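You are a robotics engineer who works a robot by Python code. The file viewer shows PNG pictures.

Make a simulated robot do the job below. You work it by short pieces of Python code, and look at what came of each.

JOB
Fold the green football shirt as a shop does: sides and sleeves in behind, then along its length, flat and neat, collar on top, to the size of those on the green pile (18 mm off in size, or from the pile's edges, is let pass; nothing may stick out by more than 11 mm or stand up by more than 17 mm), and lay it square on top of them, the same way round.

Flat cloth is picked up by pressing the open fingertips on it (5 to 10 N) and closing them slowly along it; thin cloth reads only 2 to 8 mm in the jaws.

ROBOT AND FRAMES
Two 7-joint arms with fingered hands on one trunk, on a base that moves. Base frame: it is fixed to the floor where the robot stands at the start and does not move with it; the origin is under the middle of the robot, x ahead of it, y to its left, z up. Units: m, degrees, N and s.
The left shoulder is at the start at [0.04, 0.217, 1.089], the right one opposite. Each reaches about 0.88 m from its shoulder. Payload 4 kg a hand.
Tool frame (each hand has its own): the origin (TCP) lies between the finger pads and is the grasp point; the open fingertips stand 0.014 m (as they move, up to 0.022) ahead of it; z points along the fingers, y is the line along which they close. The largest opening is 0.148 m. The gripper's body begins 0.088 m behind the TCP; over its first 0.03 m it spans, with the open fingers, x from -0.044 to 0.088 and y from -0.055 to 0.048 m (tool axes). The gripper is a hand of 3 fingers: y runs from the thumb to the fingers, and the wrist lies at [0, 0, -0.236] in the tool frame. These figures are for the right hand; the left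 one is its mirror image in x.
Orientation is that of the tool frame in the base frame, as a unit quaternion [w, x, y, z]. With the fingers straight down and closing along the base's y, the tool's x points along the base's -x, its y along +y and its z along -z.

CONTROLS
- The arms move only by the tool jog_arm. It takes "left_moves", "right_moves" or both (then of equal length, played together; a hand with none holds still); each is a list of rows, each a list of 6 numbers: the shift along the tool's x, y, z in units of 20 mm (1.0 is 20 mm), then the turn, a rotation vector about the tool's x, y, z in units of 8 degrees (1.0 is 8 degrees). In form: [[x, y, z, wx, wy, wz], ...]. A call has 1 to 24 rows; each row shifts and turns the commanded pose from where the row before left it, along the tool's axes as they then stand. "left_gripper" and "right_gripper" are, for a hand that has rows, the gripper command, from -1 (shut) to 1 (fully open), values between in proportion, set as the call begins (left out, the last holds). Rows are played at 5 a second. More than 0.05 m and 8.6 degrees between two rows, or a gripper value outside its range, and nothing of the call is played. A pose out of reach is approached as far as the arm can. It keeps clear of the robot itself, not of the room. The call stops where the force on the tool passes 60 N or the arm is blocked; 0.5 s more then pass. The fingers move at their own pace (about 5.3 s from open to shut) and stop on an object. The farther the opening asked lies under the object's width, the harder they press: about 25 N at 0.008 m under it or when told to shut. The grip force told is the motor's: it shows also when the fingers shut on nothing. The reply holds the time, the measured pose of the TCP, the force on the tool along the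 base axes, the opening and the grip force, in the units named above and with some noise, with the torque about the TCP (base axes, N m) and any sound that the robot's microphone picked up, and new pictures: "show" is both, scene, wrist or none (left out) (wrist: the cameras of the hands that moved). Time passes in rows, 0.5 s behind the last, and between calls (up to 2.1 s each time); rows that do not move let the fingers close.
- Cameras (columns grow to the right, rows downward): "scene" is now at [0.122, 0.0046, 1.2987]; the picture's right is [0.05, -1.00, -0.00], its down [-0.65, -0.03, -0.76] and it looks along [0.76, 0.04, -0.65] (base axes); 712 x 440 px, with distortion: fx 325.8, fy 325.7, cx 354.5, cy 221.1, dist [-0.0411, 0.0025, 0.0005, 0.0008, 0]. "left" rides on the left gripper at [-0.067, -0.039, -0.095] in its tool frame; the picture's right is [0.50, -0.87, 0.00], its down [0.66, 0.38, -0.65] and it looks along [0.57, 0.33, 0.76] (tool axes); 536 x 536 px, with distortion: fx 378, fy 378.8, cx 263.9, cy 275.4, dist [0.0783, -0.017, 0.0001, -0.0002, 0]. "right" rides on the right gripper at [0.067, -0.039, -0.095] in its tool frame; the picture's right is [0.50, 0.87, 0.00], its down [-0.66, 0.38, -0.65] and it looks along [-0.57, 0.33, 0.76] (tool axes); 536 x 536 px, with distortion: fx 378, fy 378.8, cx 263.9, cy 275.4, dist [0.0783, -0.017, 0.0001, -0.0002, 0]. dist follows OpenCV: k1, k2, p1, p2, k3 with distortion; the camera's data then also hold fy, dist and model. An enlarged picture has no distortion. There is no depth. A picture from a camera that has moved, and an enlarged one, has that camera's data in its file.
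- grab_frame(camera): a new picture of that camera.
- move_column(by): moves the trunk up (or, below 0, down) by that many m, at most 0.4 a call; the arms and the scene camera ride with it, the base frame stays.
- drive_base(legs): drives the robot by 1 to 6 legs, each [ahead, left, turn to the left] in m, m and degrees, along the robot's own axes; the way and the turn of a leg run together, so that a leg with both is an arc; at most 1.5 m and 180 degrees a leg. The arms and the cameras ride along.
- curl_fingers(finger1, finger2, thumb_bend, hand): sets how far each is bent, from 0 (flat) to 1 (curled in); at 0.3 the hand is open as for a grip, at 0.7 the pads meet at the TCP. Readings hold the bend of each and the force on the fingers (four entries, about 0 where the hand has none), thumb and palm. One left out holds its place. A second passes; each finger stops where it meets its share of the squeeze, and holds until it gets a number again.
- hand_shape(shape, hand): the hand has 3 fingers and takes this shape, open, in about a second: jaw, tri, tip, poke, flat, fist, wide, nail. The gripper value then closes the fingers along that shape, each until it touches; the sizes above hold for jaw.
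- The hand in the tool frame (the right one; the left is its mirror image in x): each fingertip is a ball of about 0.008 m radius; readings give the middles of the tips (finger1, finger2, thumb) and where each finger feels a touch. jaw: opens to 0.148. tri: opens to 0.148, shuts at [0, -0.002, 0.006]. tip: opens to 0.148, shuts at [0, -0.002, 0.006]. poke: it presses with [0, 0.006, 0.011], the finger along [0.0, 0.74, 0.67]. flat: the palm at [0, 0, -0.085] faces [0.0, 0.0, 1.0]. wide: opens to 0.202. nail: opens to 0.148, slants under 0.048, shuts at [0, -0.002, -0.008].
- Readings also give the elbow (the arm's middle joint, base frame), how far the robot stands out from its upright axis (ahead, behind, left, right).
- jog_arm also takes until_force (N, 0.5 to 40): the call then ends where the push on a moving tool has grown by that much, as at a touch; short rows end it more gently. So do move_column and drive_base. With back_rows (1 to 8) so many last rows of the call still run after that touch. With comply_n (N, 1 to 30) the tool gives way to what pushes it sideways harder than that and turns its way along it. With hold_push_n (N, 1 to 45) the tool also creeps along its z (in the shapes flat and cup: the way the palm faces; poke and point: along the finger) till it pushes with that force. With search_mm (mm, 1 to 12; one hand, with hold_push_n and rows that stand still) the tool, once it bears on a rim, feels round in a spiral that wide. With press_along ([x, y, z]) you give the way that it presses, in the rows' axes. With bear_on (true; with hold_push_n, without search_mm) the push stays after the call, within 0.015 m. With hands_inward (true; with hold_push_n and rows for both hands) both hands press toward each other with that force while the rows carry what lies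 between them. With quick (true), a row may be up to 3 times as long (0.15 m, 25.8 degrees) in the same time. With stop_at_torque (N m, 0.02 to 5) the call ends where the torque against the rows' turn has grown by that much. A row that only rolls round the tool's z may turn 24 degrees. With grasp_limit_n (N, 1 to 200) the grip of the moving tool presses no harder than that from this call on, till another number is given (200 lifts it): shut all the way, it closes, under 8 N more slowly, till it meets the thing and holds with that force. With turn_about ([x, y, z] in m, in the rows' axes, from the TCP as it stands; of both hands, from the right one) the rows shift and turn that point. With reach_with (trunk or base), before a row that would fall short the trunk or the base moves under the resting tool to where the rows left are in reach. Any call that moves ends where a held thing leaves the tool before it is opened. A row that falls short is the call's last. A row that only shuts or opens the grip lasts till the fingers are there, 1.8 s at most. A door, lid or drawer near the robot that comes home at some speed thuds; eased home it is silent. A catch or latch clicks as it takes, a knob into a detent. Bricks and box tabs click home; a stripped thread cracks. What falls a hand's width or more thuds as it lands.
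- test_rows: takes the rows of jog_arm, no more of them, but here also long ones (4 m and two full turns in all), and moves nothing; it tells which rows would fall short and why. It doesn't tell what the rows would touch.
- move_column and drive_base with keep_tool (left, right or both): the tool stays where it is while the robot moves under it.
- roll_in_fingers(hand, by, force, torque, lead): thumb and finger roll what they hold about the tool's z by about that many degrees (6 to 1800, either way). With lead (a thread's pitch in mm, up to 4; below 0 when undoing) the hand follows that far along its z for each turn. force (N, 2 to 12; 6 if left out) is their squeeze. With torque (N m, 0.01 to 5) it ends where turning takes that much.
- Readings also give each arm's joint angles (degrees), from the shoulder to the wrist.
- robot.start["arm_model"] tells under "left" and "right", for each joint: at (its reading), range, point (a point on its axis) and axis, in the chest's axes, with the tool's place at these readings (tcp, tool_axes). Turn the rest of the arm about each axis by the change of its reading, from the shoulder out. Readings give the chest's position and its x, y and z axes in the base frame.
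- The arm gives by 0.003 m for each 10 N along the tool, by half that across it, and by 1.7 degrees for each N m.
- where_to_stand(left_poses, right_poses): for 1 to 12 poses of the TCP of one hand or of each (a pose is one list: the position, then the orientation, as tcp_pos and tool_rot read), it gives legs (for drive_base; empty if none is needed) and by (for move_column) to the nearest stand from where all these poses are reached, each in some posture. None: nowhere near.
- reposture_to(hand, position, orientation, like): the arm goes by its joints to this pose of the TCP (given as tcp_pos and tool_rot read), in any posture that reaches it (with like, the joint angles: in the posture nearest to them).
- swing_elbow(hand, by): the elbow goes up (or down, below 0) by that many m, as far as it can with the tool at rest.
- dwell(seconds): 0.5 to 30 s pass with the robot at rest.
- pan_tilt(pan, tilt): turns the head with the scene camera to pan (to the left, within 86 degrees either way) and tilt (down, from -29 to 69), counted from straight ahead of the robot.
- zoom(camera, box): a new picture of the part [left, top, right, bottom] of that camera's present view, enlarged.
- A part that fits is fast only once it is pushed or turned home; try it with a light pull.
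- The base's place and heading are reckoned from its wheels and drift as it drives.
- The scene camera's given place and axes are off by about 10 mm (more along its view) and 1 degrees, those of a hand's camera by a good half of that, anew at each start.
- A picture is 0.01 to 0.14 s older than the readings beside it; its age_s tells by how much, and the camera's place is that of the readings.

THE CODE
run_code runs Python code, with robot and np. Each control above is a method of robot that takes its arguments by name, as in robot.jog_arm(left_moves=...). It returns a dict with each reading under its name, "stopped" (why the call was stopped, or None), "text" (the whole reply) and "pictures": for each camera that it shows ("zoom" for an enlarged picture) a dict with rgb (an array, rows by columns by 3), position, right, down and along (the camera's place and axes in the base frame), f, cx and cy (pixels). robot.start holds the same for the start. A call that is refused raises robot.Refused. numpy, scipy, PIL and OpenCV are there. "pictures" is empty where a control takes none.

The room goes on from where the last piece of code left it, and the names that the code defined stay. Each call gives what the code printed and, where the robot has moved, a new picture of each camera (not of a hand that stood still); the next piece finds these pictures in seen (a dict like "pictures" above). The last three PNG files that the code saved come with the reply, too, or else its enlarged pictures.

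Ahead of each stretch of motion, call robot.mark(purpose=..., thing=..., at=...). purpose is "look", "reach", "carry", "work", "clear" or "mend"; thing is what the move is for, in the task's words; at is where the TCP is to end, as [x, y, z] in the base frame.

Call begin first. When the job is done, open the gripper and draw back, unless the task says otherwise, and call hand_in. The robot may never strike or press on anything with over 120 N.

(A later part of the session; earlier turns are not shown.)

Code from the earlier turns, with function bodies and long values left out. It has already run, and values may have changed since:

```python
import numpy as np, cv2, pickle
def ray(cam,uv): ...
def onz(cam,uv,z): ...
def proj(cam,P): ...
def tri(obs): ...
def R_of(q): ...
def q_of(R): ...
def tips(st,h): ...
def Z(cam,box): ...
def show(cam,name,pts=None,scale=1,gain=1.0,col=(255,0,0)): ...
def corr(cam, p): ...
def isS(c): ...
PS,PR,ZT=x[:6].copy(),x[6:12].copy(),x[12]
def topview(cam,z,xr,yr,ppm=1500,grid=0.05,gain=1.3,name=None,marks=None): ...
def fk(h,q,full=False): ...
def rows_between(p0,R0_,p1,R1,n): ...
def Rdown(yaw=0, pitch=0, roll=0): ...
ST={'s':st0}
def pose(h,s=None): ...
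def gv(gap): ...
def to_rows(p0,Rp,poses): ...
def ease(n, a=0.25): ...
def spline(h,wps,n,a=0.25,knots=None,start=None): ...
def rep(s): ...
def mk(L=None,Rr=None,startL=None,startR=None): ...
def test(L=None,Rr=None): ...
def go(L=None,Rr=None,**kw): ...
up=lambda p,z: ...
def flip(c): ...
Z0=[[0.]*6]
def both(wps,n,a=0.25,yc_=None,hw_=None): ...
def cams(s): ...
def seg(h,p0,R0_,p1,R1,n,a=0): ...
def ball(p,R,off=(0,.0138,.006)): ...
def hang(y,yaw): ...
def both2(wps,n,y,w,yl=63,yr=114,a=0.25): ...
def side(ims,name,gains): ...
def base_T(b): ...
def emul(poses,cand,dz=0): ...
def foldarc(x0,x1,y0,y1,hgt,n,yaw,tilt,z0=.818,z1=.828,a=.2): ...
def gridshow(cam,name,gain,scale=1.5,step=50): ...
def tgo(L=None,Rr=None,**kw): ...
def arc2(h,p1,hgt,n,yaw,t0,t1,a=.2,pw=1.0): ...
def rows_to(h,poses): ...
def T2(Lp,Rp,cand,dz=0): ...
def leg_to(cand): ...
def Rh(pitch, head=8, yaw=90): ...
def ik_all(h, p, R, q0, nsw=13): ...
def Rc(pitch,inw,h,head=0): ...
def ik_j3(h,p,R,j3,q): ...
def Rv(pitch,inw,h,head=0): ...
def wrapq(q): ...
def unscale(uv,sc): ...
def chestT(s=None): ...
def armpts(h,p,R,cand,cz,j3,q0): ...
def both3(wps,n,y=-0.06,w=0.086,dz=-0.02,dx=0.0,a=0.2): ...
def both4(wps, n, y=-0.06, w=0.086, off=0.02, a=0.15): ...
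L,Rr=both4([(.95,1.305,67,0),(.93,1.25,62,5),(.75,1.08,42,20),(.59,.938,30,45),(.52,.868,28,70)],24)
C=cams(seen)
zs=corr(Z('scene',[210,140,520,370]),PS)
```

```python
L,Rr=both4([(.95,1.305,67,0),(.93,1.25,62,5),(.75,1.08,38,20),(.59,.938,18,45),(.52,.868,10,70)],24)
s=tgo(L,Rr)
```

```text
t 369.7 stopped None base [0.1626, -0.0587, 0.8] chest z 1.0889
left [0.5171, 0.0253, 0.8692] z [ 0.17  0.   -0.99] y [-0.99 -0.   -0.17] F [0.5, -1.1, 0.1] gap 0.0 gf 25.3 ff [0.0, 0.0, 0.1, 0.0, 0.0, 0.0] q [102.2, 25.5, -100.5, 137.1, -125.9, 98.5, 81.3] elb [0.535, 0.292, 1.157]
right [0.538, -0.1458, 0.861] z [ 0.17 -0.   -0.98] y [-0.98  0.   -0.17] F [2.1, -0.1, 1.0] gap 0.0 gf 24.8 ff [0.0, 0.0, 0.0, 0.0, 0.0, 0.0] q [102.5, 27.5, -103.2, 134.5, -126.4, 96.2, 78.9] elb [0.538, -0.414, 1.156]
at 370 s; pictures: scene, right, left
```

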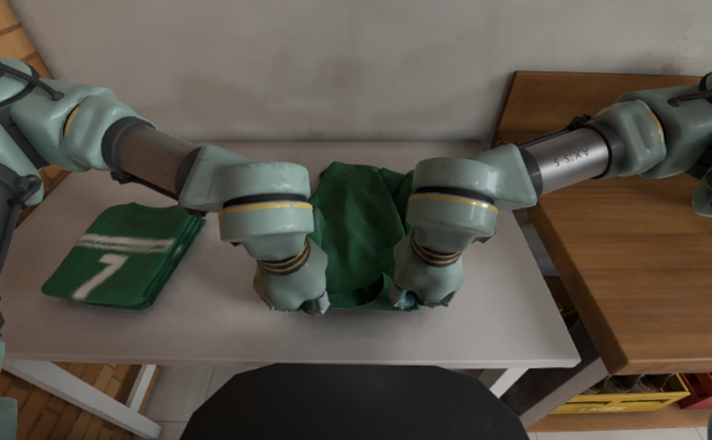

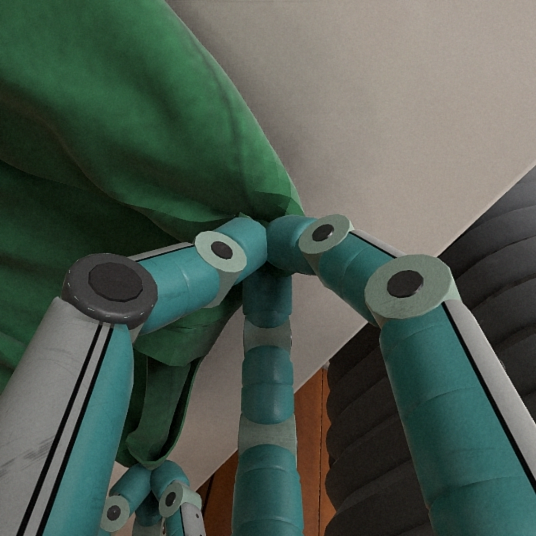

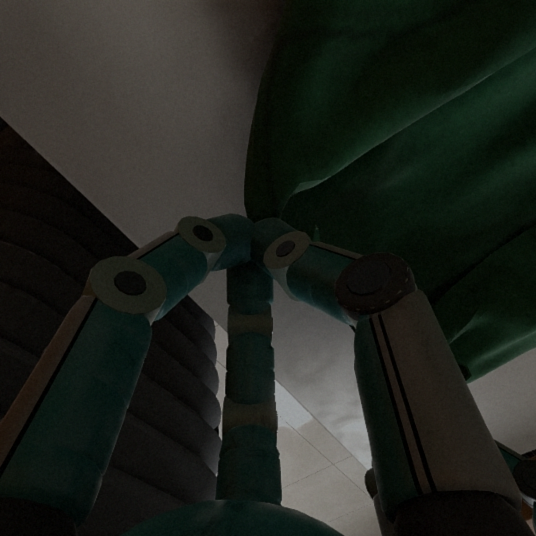

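```python
C=cams(seen)
zs=corr(Z('scene',[250,145,490,330]),PS);show(zs,'c.png',gain=2.8,scale=1.8)
show(C['left'],'a.png',scale=1.5,gain=4.5);show(C['right'],'b.png',scale=1.5,gain=2.2)
for uv in [(333,163),(380,167),(410,172)]: print(onz(C['scene'],np.array(uv,float),0.808))
```

```text
[[0.9546 0.0148 0.808 ]]
[[ 0.94   -0.1043  0.808 ]]
[[ 0.921  -0.1775  0.808 ]]
at 370 s; pictures: c.png, a.png, b.png
```

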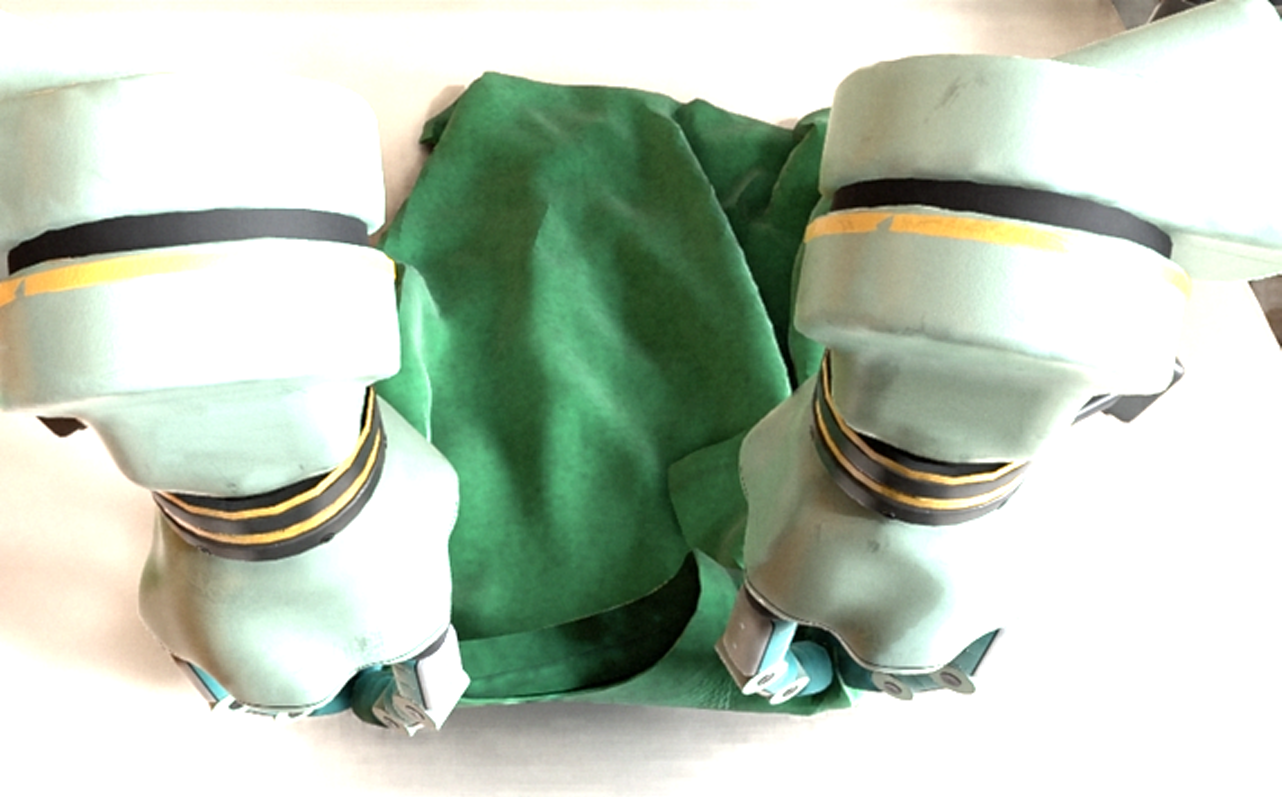

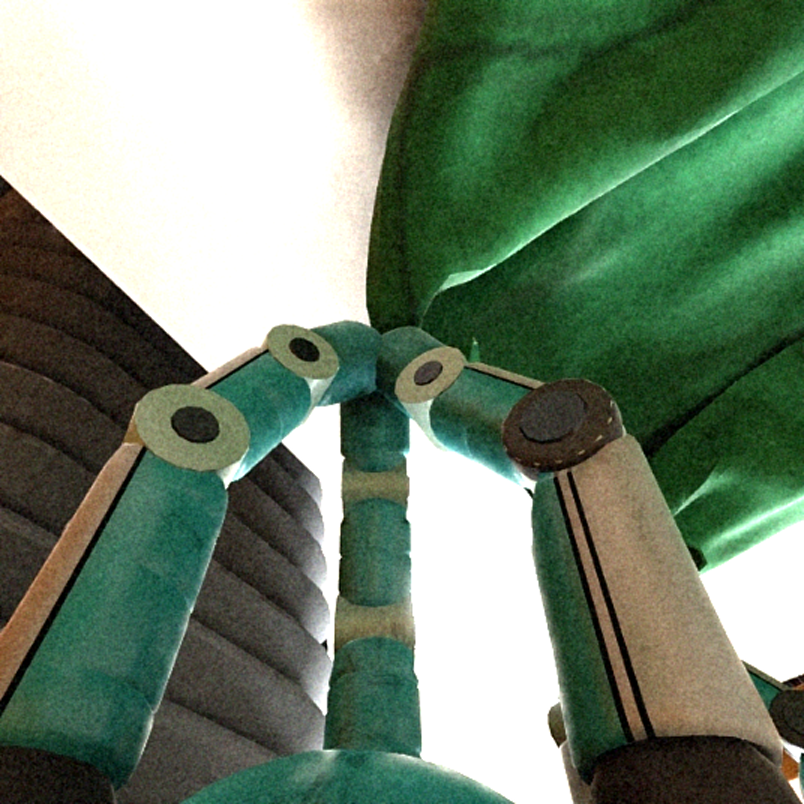

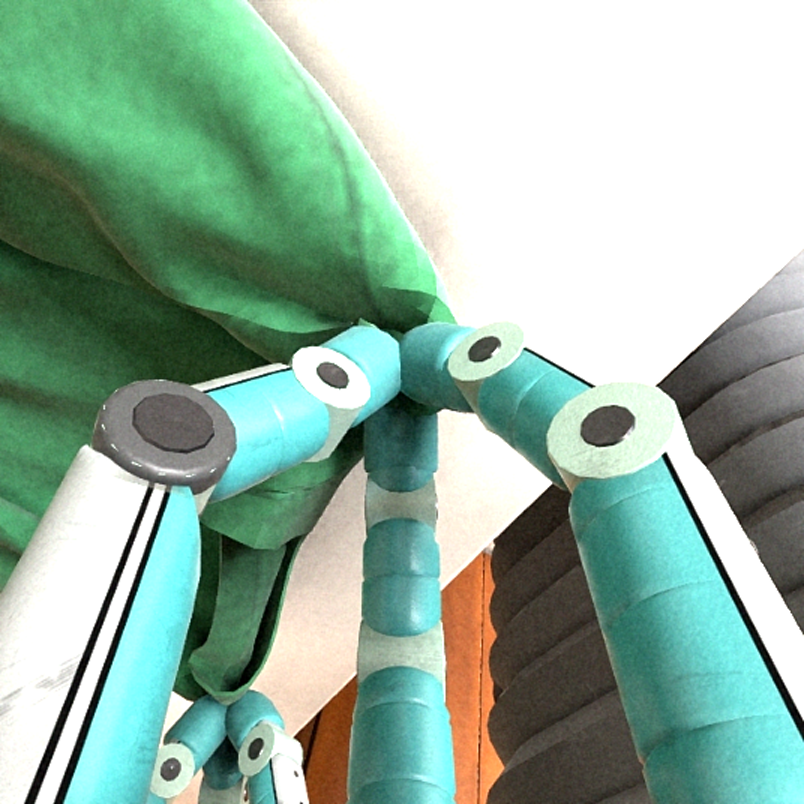

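```python
robot.mark(purpose='mend',thing='lay the shirt face down again',at=[0.465,0.026,0.824])
L=spline('left',[(np.array([0.485,0.026,0.842]),Rdown(90,5)),(np.array([0.466,0.027,0.825]),Rdown(90,2))],8)
Rr=spline('right',[(np.array([0.503,-0.146,0.84]),Rdown(90,5)),(np.array([0.484,-0.147,0.825]),Rdown(90,2))],8)
s=tgo(L,Rr)
robot.mark(purpose='clear',thing="the shirt's shoulders",at=[0.56,0.24,0.915])
out={}
for h,sg in(('left',1),('right',-1)):
    p,R=pose(h);p1=p+[-.004,sg*.004,.001]
    out[h]=seg(h,p,R,p1,Rdown(90,1),6)+spline(h,[(p1+[-.004,sg*.008,.05],Rdown(90)),(np.array([.56,-.06+sg*.29,.915]),Rdown(90))],14,start=(p1,Rdown(90,1)))
s=tgo(out['left'],out['right'],left_gripper=gv(.03),right_gripper=gv(.03))
```

```text
t 371.9 stopped None base [0.1626, -0.0587, 0.8] chest z 1.089
left [0.4664, 0.0267, 0.8252] z [ 0.03  0.   -1.  ] y [-1.   -0.   -0.03] F [0.4, -0.7, 0.8] gap 0.0 gf 24.8 ff [0.0, 0.1, 0.0, 0.0, 0.0, 0.1] q [94.7, 24.6, -101.9, 140.4, -126.8, 97.6, 86.1] elb [0.543, 0.287, 1.112]
right [0.4853, -0.1467, 0.8262] z [ 0.04  0.   -1.  ] y [-1.   -0.   -0.04] F [1.9, 0.3, 2.7] gap 0.0 gf 25.0 ff [0.1, 0.0, 0.0, 0.0, 0.0, 0.0] q [96.1, 27.1, -103.2, 138.2, -125.3, 95.5, 82.9] elb [0.544, -0.412, 1.119]
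t 376.5 stopped None base [0.1626, -0.0587, 0.8] chest z 1.0894
left [0.5597, 0.2305, 0.915] z [-0. -0. -1.] y [-1.    0.01 -0.  ] F [0.1, -1.3, 0.4] gap 0.0308 gf 0.0 ff [0.1, 0.1, 0.1, 0.0, 0.0, 0.0] q [112.1, 59.5, -105.7, 123.1, -112.0, 104.9, 27.9] elb [0.396, 0.46, 1.162]
right [0.5593, -0.3507, 0.9139] z [-0.01 -0.   -1.  ] y [-1.    0.    0.01] F [0.3, 0.5, 0.4] gap 0.0311 gf 0.0 ff [0.0, 0.1, 0.0, 0.1, 0.0, 0.1] q [113.7, 61.2, -107.7, 123.6, -111.7, 104.8, 27.9] elb [0.396, -0.579, 1.163]
at 376 s; pictures: scene, right, left
```

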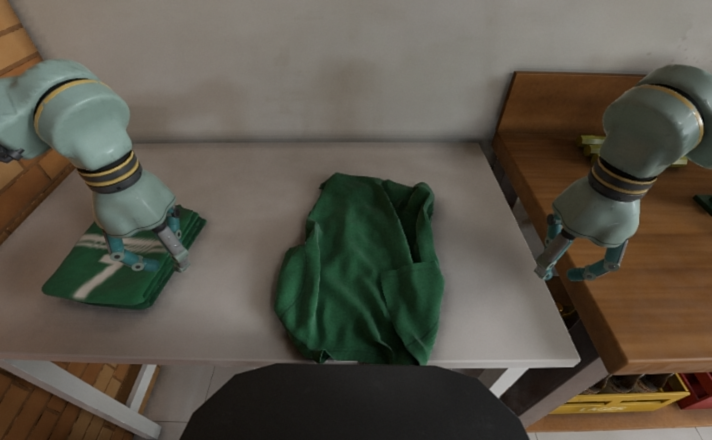

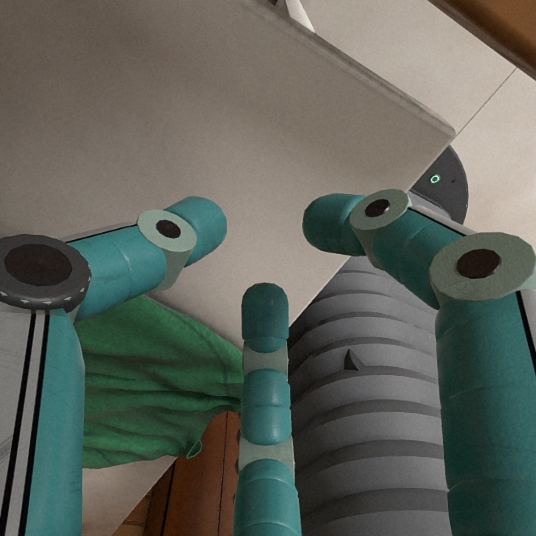

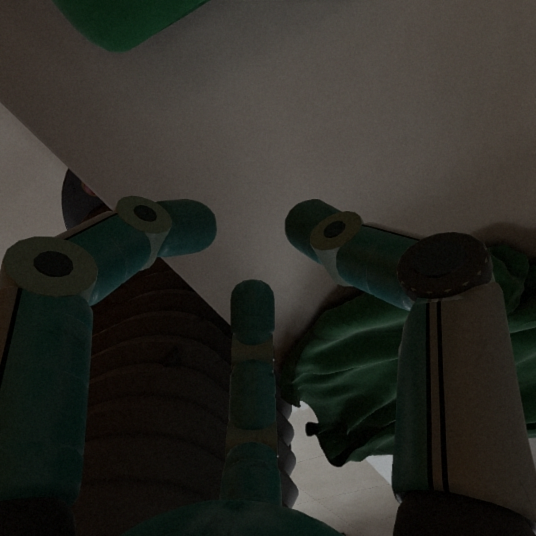

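```python
C=cams(seen)
zs=corr(Z('scene',[220,160,510,375]),PS);show(zs,'a.png',gain=3,scale=1.9)
topview(zs,0.81,(0.42,0.95),(-0.28,0.16),ppm=2000,gain=3,name='b.png')
zh=corr(Z('scene',[295,165,455,270]),PS);show(zh,'c.png',gain=3.2,scale=1.9)
```

```text
at 376 s; pictures: a.png, b.png, c.png
```

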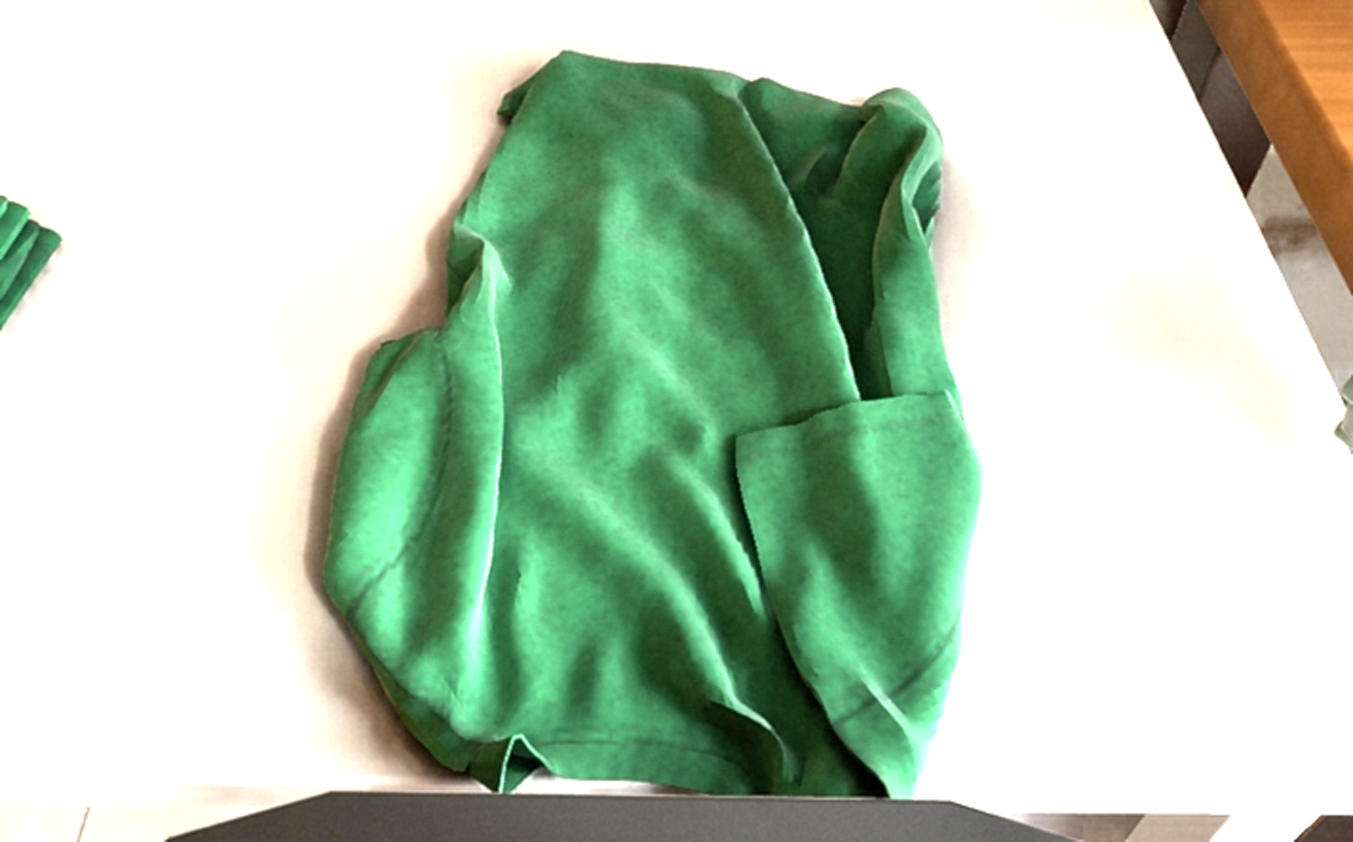

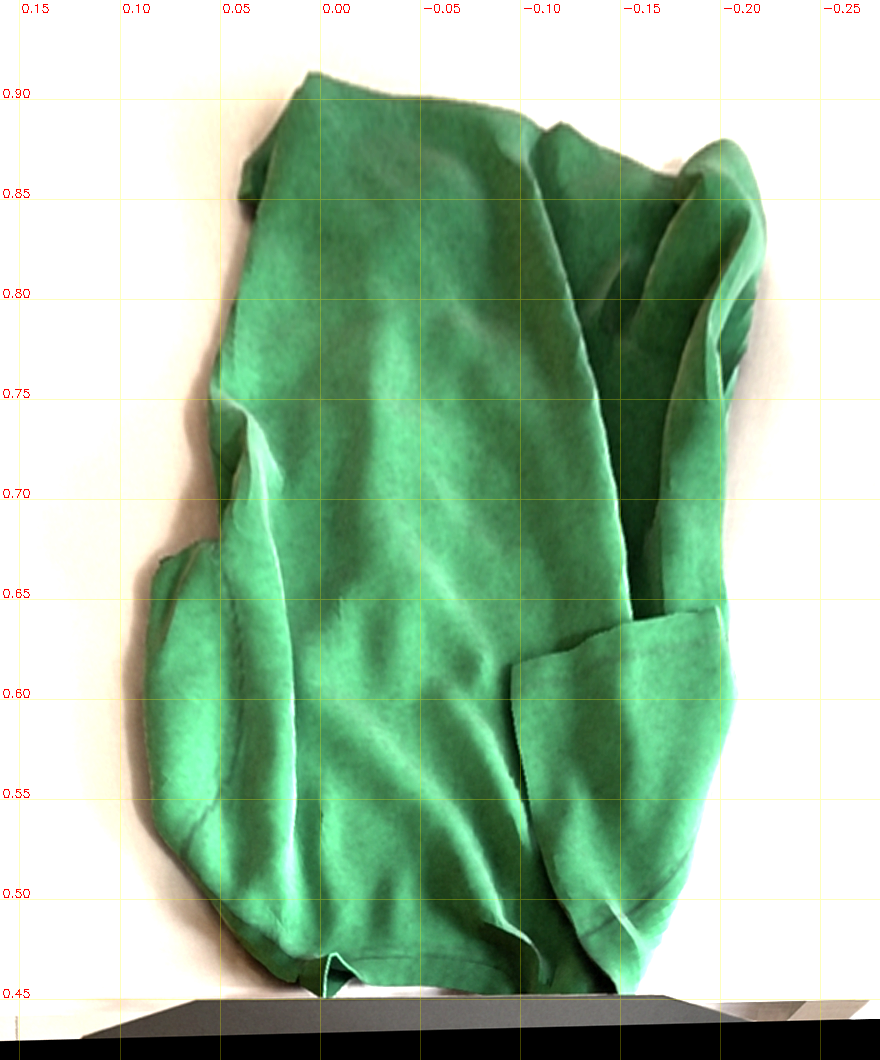

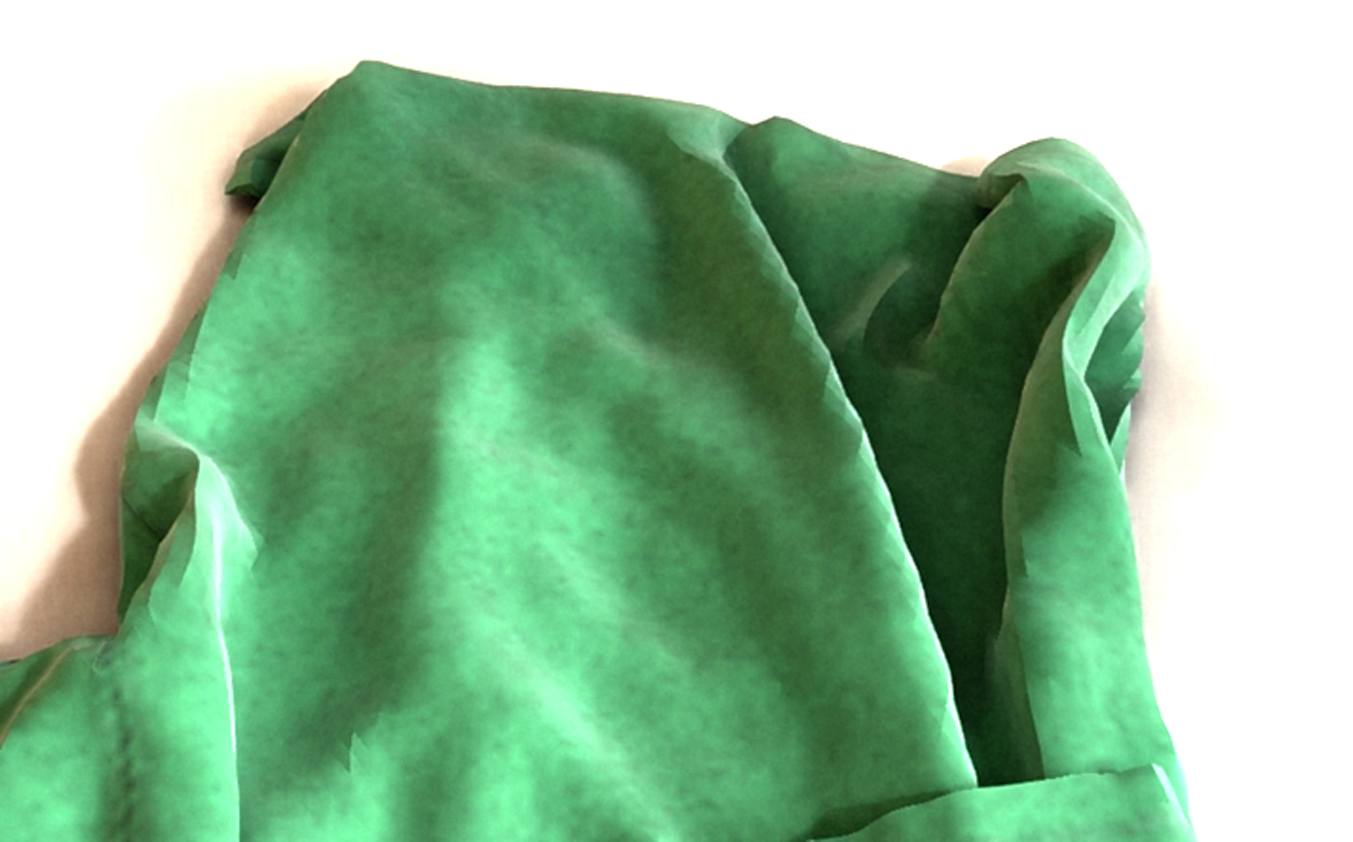

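```python
zl=Z('left',[436,225,536,340]);show(zl,'a.png',gain=6,scale=1.6)
z1=corr(Z('scene',[262,215,352,290]),PS);show(z1,'b.png',gain=3.2,scale=1.5)
z2=corr(Z('scene',[370,170,460,230]),PS);show(z2,'c.png',gain=3.4,scale=1.5)
```

```text
at 376 s; pictures: a.png, b.png, c.png
```

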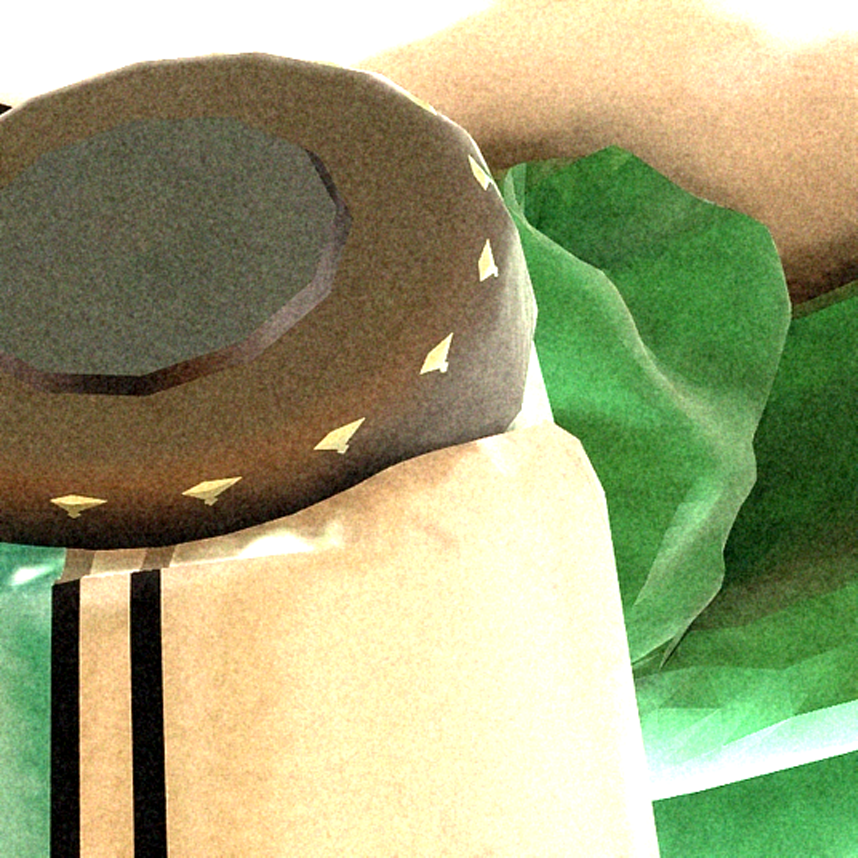

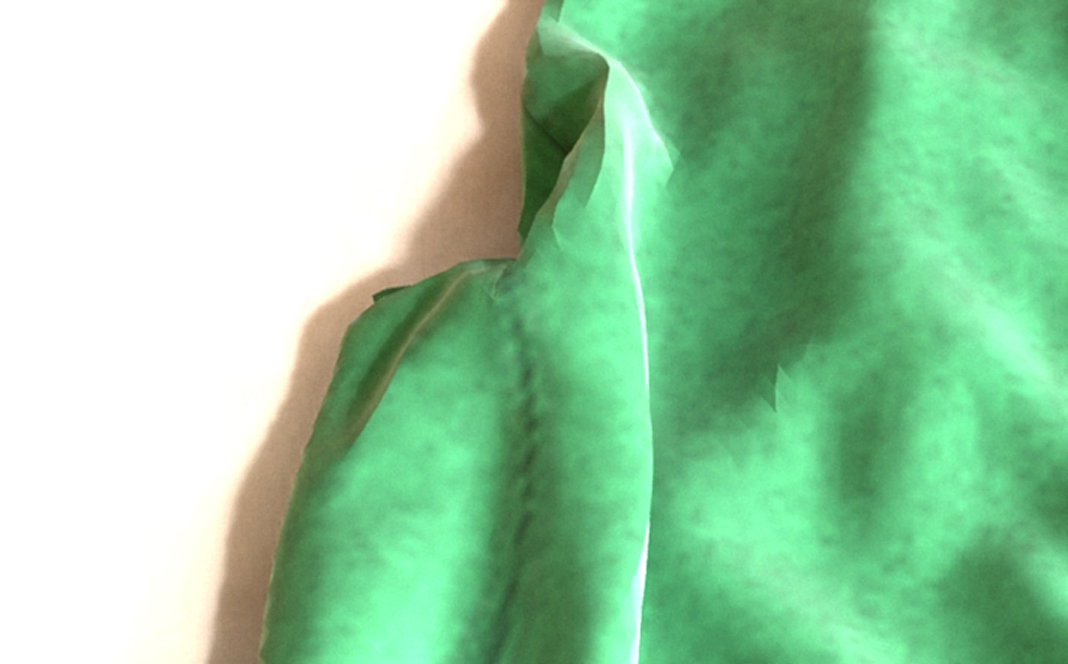

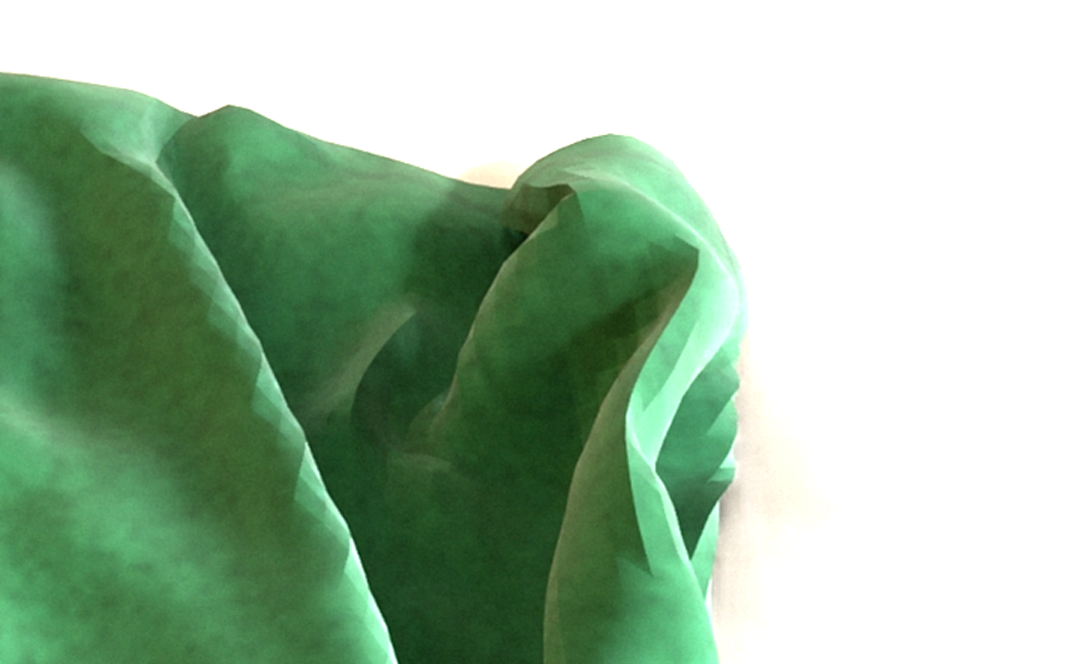

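```python
robot.mark(purpose='mend',thing='take the shirt by the outer shoulders',at=[0.517,0.056,0.825])
L=spline('left',[(np.array([0.53,0.11,0.895]),Rdown(90)),(np.array([0.517,0.056,0.862]),Rdown(90))],11)
Rr=spline('right',[(np.array([0.51,-0.20,0.895]),Rdown(90)),(np.array([0.49,-0.138,0.862]),Rdown(90))],11)
s=tgo(L,Rr)
```

```text
t 379.2 stopped None base [0.1626, -0.0587, 0.8] chest z 1.0883
left [0.5179, 0.0561, 0.8621] z [-0.  0. -1.] y [-1. -0. -0.] F [0.3, -0.4, 0.4] gap 0.0308 gf 0.1 ff [0.0, 0.0, 0.0, 0.0, 0.0, 0.0] q [99.8, 32.3, -99.4, 131.5, -116.7, 98.2, 67.9] elb [0.52, 0.331, 1.14]
right [0.49, -0.1377, 0.8616] z [ 0.  0. -1.] y [-1.  0. -0.] F [1.0, -0.5, 0.5] gap 0.0311 gf 0.0 ff [0.0, 0.1, 0.1, 0.1, 0.1, 0.1] q [100.2, 26.5, -99.2, 135.2, -116.4, 96.3, 79.1] elb [0.542, -0.408, 1.144]
at 379 s; pictures: scene, right, left
```

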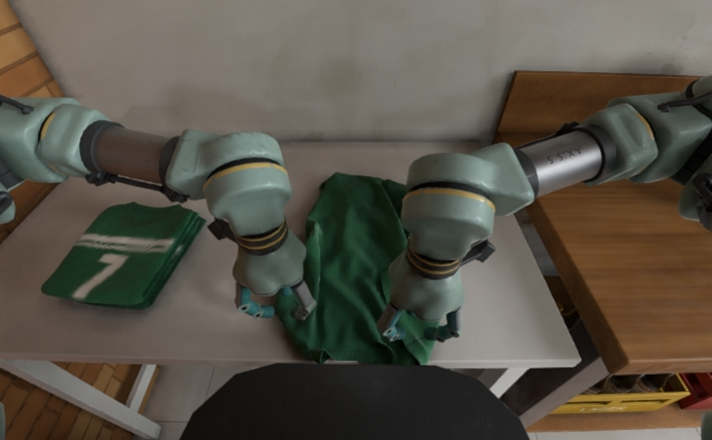

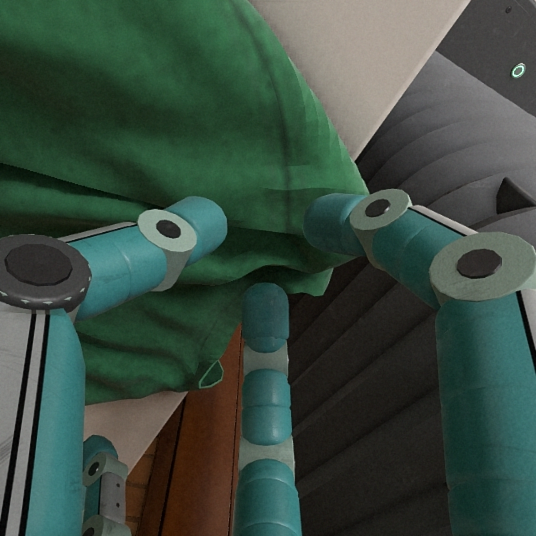

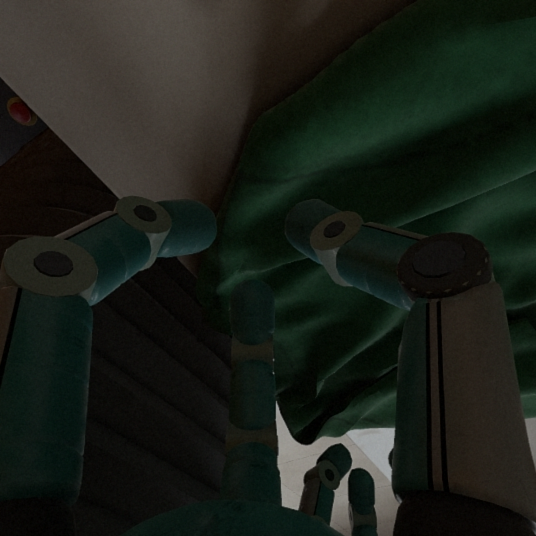

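```python
C=cams(seen);s=ST['s']
for h,n,g_ in (('left','a.png',6),('right','b.png',2.8)):
    T=tips(s,h);P=T.copy();P[:,2]=0.818
    show(C[h],n,pts=P,scale=1.7,gain=g_)
print('R seam/top',tri([(zs,unscale((838,722),1.9)),(C['right'],np.array([283.,232]))]))
print('R seam/fold',tri([(zs,unscale((958,625),1.9)),(C['right'],np.array([238.,10]))]))
print('L seam',tri([(zs,unscale((343,612),1.9)),(C['left'],np.array([252.,125]))]))
```

```text
R seam/top (array([ 0.4764, -0.1304,  0.8218]), [array([-0.1, -0.1]), array([ 0.2, -0. ])])
R seam/fold (array([ 0.5276, -0.1873,  0.803 ]), [array([ 0., -0.]), array([-0.,  0.])])
L seam (array([0.5268, 0.0759, 0.8002]), [array([-2.9,  1.9]), array([6. , 2.8])])
at 379 s; pictures: a.png, b.png
```

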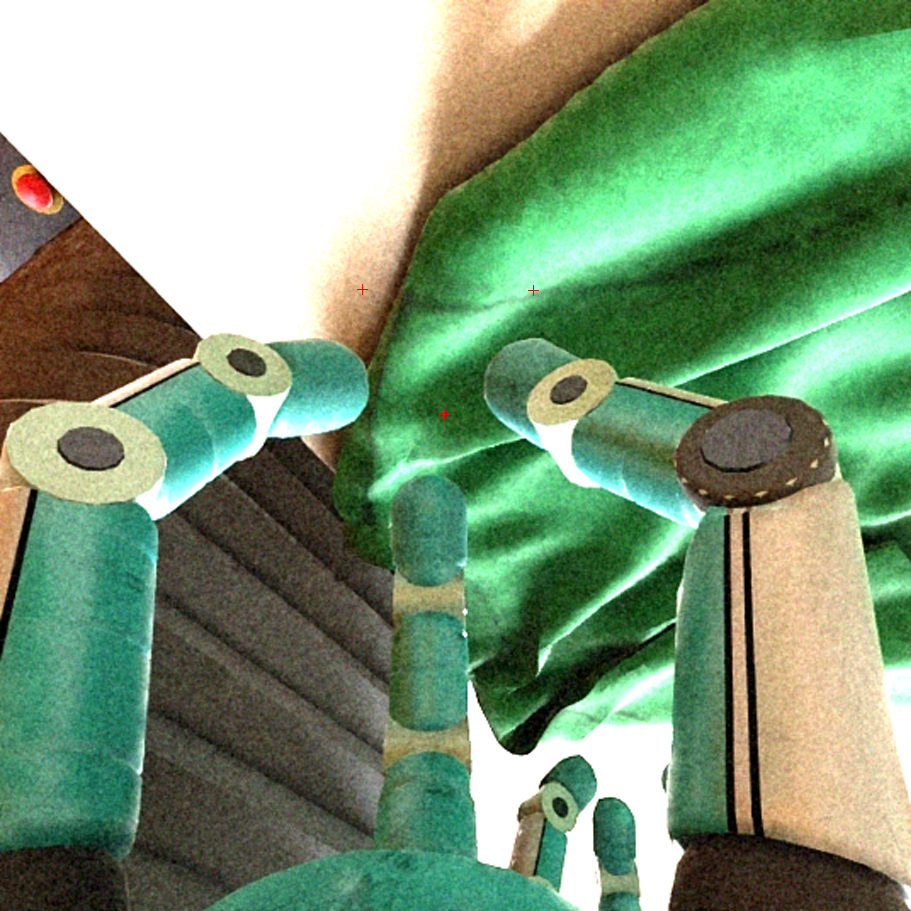

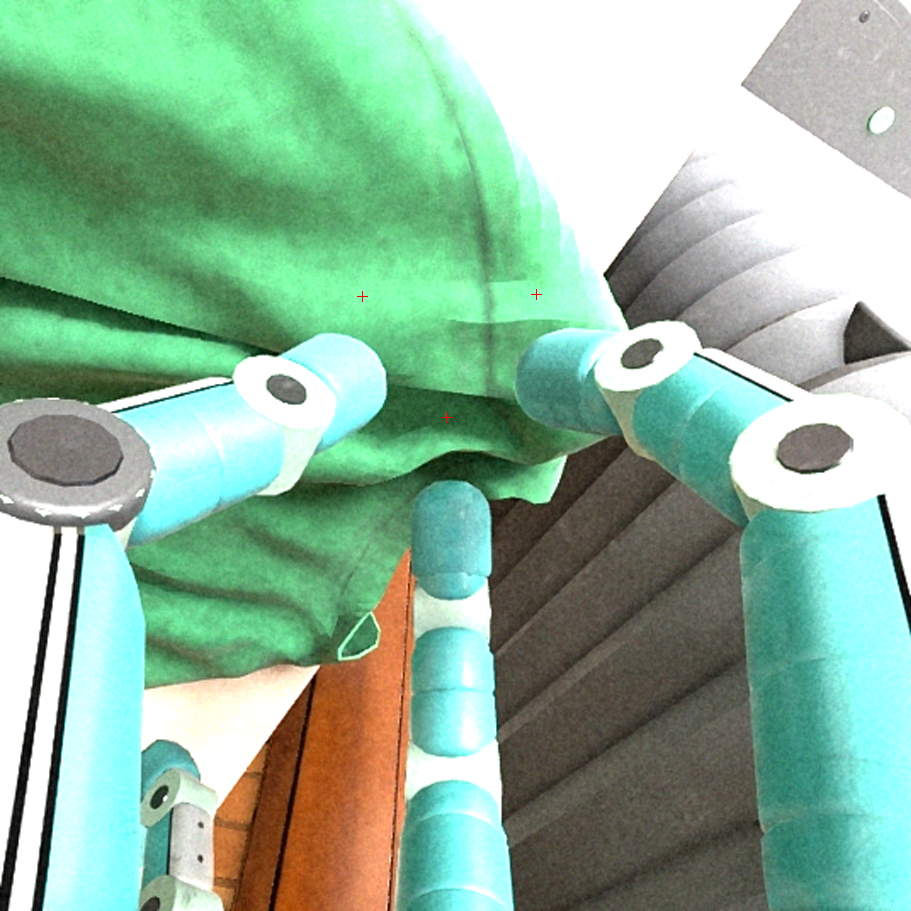

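```python
cL=np.array([0.519,0.053,0.8215]);cR=np.array([0.488,-0.142,0.8255])
L=spline('left',[(up(cL,0.842),Rdown(90)),(cL,Rdown(90))],7,a=0.1);Rr=spline('right',[(up(cR,0.845),Rdown(90)),(cR,Rdown(90))],7,a=0.1)
s=tgo(L,Rr,until_force=4)
s=rep(robot.jog_arm(left_moves=Z0*8,right_moves=Z0*8,left_gripper=-1,right_gripper=-1))
if not s['stopped']:
    robot.mark(purpose='mend',thing='hang the shirt out at full width',at=[0.56,0.085,0.93])
    L=spline('left',[(np.array([0.522,0.058,0.865]),Rdown(90,2)),(np.array([0.56,0.085,0.93]),Rdown(90,8))],10)
    Rr=spline('right',[(np.array([0.50,-0.155,0.868]),Rdown(90,2)),(np.array([0.56,-0.205,0.93]),Rdown(90,8))],10)
    s=tgo(L,Rr)
```

```text
t 381.4 stopped None base [0.1626, -0.0587, 0.8] chest z 1.0883
left [0.519, 0.0523, 0.8212] z [-0.  0. -1.] y [-1. -0. -0.] F [0.4, -1.0, 0.7] gap 0.0308 gf 0.1 ff [0.0, 0.1, 0.0, 0.0, 0.0, 0.1] q [94.9, 31.2, -102.6, 130.7, -122.5, 95.7, 70.0] elb [0.526, 0.326, 1.111]
right [0.4885, -0.1416, 0.8264] z [ 0.  0. -1.] y [-1.  0. -0.] F [0.7, -0.1, 0.6] gap 0.0311 gf 0.1 ff [0.1, 0.0, 0.0, 0.0, 0.0, 0.1] q [96.1, 26.8, -102.8, 135.7, -122.3, 94.6, 80.8] elb [0.545, -0.41, 1.119]
t 384.9 stopped None base [0.1626, -0.0587, 0.8] chest z 1.0883
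left [0.519, 0.0527, 0.8211] z [-0.  0. -1.] y [-1. -0. -0.] F [0.5, -0.8, 0.8] gap 0.0 gf 24.7 ff [0.0, 0.1, 0.1, 0.0, 0.0, 0.1] q [94.9, 31.3, -102.6, 130.7, -122.5, 95.7, 70.0] elb [0.526, 0.326, 1.111]
right [0.4883, -0.1417, 0.8264] z [ 0.  0. -1.] y [-1. -0. -0.] F [0.7, -0.2, 0.5] gap 0.0 gf 25.4 ff [0.0, 0.0, 0.0, 0.0, 0.1, 0.1] q [96.1, 26.8, -102.8, 135.7, -122.3, 94.6, 80.8] elb [0.545, -0.41, 1.119]
t 387.6 stopped None base [0.1626, -0.0587, 0.8] chest z 1.0893
left [0.56, 0.0848, 0.93] z [ 0.14 -0.   -0.99] y [-0.99  0.   -0.14] F [-0.1, -1.2, -0.5] gap 0.0 gf 2.6 ff [0.0, 0.0, 0.1, 0.0, 0.0, 0.0] q [109.7, 37.9, -98.0, 129.3, -114.3, 100.2, 58.9] elb [0.489, 0.362, 1.189]
right [0.5591, -0.2055, 0.9298] z [ 0.14 -0.01 -0.99] y [-0.99  0.   -0.14] F [1.1, 0.4, 0.4] gap 0.0 gf 3.2 ff [0.1, 0.1, 0.1, 0.1, 0.1, 0.1] q [111.2, 39.2, -99.8, 130.6, -114.0, 99.8, 60.2] elb [0.49, -0.48, 1.194]
at 388 s; pictures: scene, right, left
```

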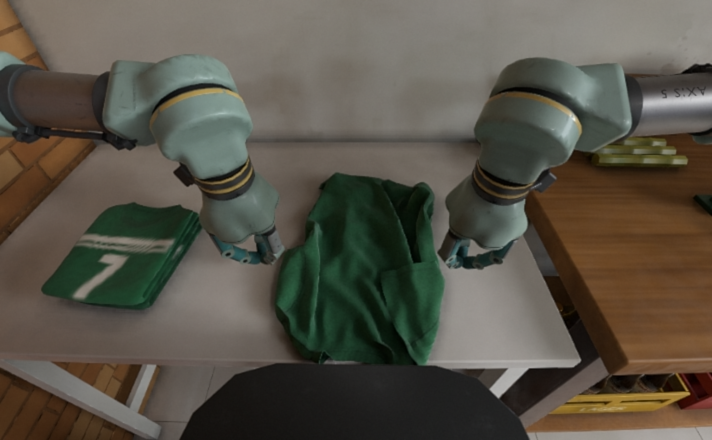

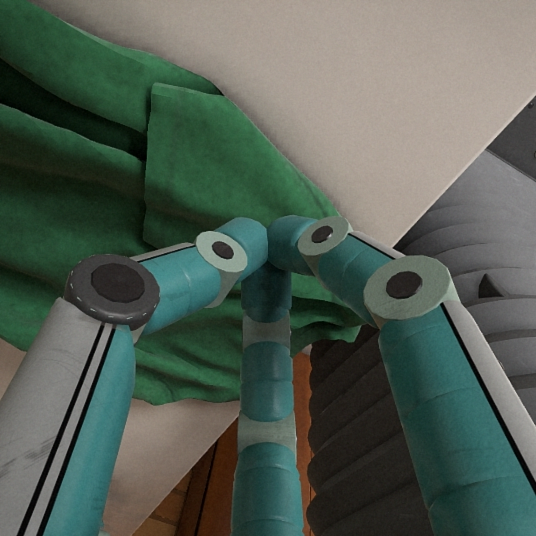

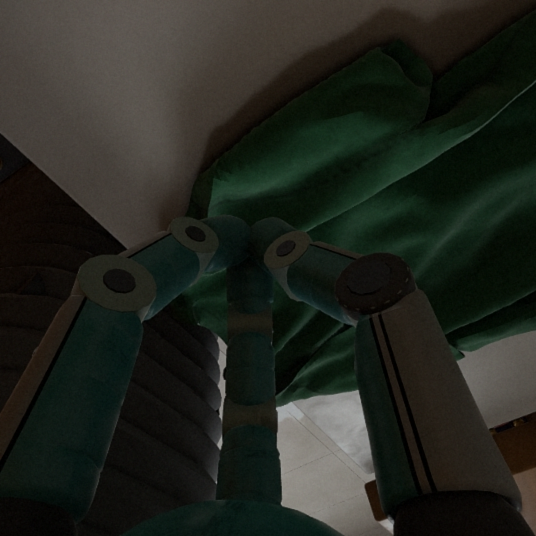

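```python
robot.mark(purpose='mend',thing='take the shirt by the outer shoulders',at=[0.522,0.052,0.817])
cL=np.array([0.523,0.052,0]);cR=np.array([0.492,-0.146,0])
L=spline('left',[(np.array([0.53,0.058,0.875]),Rdown(90,2)),(up(cL,0.84),Rdown(90))],10);Rr=spline('right',[(np.array([0.505,-0.157,0.878]),Rdown(90,2)),(up(cR,0.84),Rdown(90))],10)
s=tgo(L,Rr,left_gripper=gv(.03),right_gripper=gv(.03))
zz=(.834,.828,.823,.82,.817,.814,.811)
s=tgo([(up(cL,z),Rdown(90)) for z in zz],[(up(cR,z),Rdown(90)) for z in zz],until_force=4)
s=rep(robot.jog_arm(left_moves=Z0*3,right_moves=Z0*3,hold_push_n=6))
s=rep(robot.jog_arm(left_moves=Z0*8,right_moves=Z0*8,left_gripper=-1,right_gripper=-1,hold_push_n=6))
if not s['stopped']:
    robot.mark(purpose='mend',thing='hang the shirt out at full width',at=[0.535,0.065,0.885])
    L=spline('left',[(np.array([0.524,0.054,0.845]),Rdown(90,1)),(np.array([0.535,0.065,0.885]),Rdown(90,4))],7)
    Rr=spline('right',[(np.array([0.496,-0.15,0.845]),Rdown(90,1)),(np.array([0.515,-0.172,0.885]),Rdown(90,4))],7)
    s=tgo(L,Rr)
```

```text
t 390.2 stopped None base [0.1626, -0.0587, 0.8] chest z 1.0885
left [0.5238, 0.0524, 0.84] z [ 0.01 -0.   -1.  ] y [-1.    0.   -0.01] F [0.8, -0.9, 0.1] gap 0.0313 gf 0.1 ff [0.1, 0.0, 0.1, 0.0, 0.1, 0.1] q [97.3, 31.6, -101.3, 130.5, -120.0, 96.3, 68.5] elb [0.524, 0.328, 1.125]
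right [0.4922, -0.1456, 0.8403] z [ 0. -0. -1.] y [-1.  0. -0.] F [0.5, 0.0, 0.8] gap 0.0311 gf 0.0 ff [0.0, 0.0, 0.0, 0.0, 0.0, 0.1] q [97.9, 27.6, -101.7, 135.4, -119.7, 95.1, 79.1] elb [0.541, -0.415, 1.13]
t 392.3 stopped stopped in row 7 (right hand): the force on the tool changed by as much as was asked; the commanded pose now lies on the row's line, as far along as the tool got base [0.1626, -0.0587, 0.8] chest z 1.0885
left [0.5228, 0.0526, 0.8167] z [-0.    0.01 -1.  ] y [-1. -0.  0.] F [0.3, -1.0, 0.7] gap 0.0319 gf 0.0 ff [0.1, 0.0, 0.0, 0.0, 0.0, 0.1] q [94.6, 31.1, -103.2, 129.6, -122.6, 95.3, 69.1] elb [0.527, 0.325, 1.109]
right [0.4928, -0.1457, 0.8183] z [ 0. -0. -1.] y [-1.  0. -0.] F [1.0, -0.7, 2.8] gap 0.0313 gf 0.1 ff [0.0, 0.1, 0.0, 0.0, 0.0, 0.0] q [95.3, 27.3, -103.9, 135.0, -123.4, 94.2, 80.0] elb [0.544, -0.413, 1.114]
t 393.5 stopped None base [0.1626, -0.0587, 0.8] chest z 1.0886
left [0.5226, 0.052, 0.8159] z [ 0.  0. -1.] y [-1.  0.  0.] F [0.6, -0.7, 7.1] gap 0.0294 gf 0.0 ff [0.1, 0.2, 0.0, 0.0, 0.0, 0.0] q [94.4, 31.1, -103.2, 129.6, -122.9, 95.2, 69.3] elb [0.527, 0.325, 1.108]
right [0.493, -0.1457, 0.8183] z [ 0.01 -0.   -1.  ] y [-1.    0.   -0.01] F [1.4, -1.1, 5.7] gap 0.0294 gf 0.0 ff [0.2, 0.0, 0.1, 0.1, 0.0, 0.0] q [95.3, 27.4, -103.9, 135.0, -123.6, 94.1, 80.0] elb [0.543, -0.414, 1.113]
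t 396.9 stopped None base [0.1626, -0.0587, 0.8] chest z 1.0886
left [0.5231, 0.0518, 0.8163] z [ 0.    0.01 -1.  ] y [-1.  0.  0.] F [1.2, -0.8, 6.8] gap 0.0 gf 24.9 ff [0.0, 0.0, 0.0, 0.0, 0.0, 0.0] q [94.5, 31.0, -103.1, 129.6, -122.9, 95.3, 69.3] elb [0.527, 0.324, 1.108]
right [0.4928, -0.1455, 0.8176] z [ 0. -0. -1.] y [-1.  0. -0.] F [1.2, -0.8, 5.9] gap 0.0057 gf 25.0 ff [0.0, 0.1, 0.1, 0.0, 0.0, 0.0] q [95.2, 27.4, -103.9, 134.9, -123.5, 94.1, 79.9] elb [0.544, -0.414, 1.113]
t 398.8 stopped None base [0.1626, -0.0587, 0.8] chest z 1.0885
left [0.5345, 0.0645, 0.8821] z [ 0.06 -0.01 -1.  ] y [-1.    0.   -0.06] F [-0.2, -4.9, -0.5] gap 0.0 gf 24.8 ff [0.0, 0.1, 0.0, 0.0, 0.1, 0.0] q [102.4, 34.4, -98.4, 131.3, -117.1, 98.9, 65.2] elb [0.511, 0.343, 1.154]
right [0.5149, -0.1711, 0.8831] z [ 0.06  0.01 -1.  ] y [-1.   -0.01 -0.06] F [1.5, 3.9, -0.1] gap 0.0057 gf 25.5 ff [0.0, 0.1, 0.1, 0.1, 0.1, 0.0] q [104.0, 33.4, -99.4, 135.5, -116.2, 97.2, 71.9] elb [0.52, -0.448, 1.162]
at 399 s; pictures: scene, right, left
```

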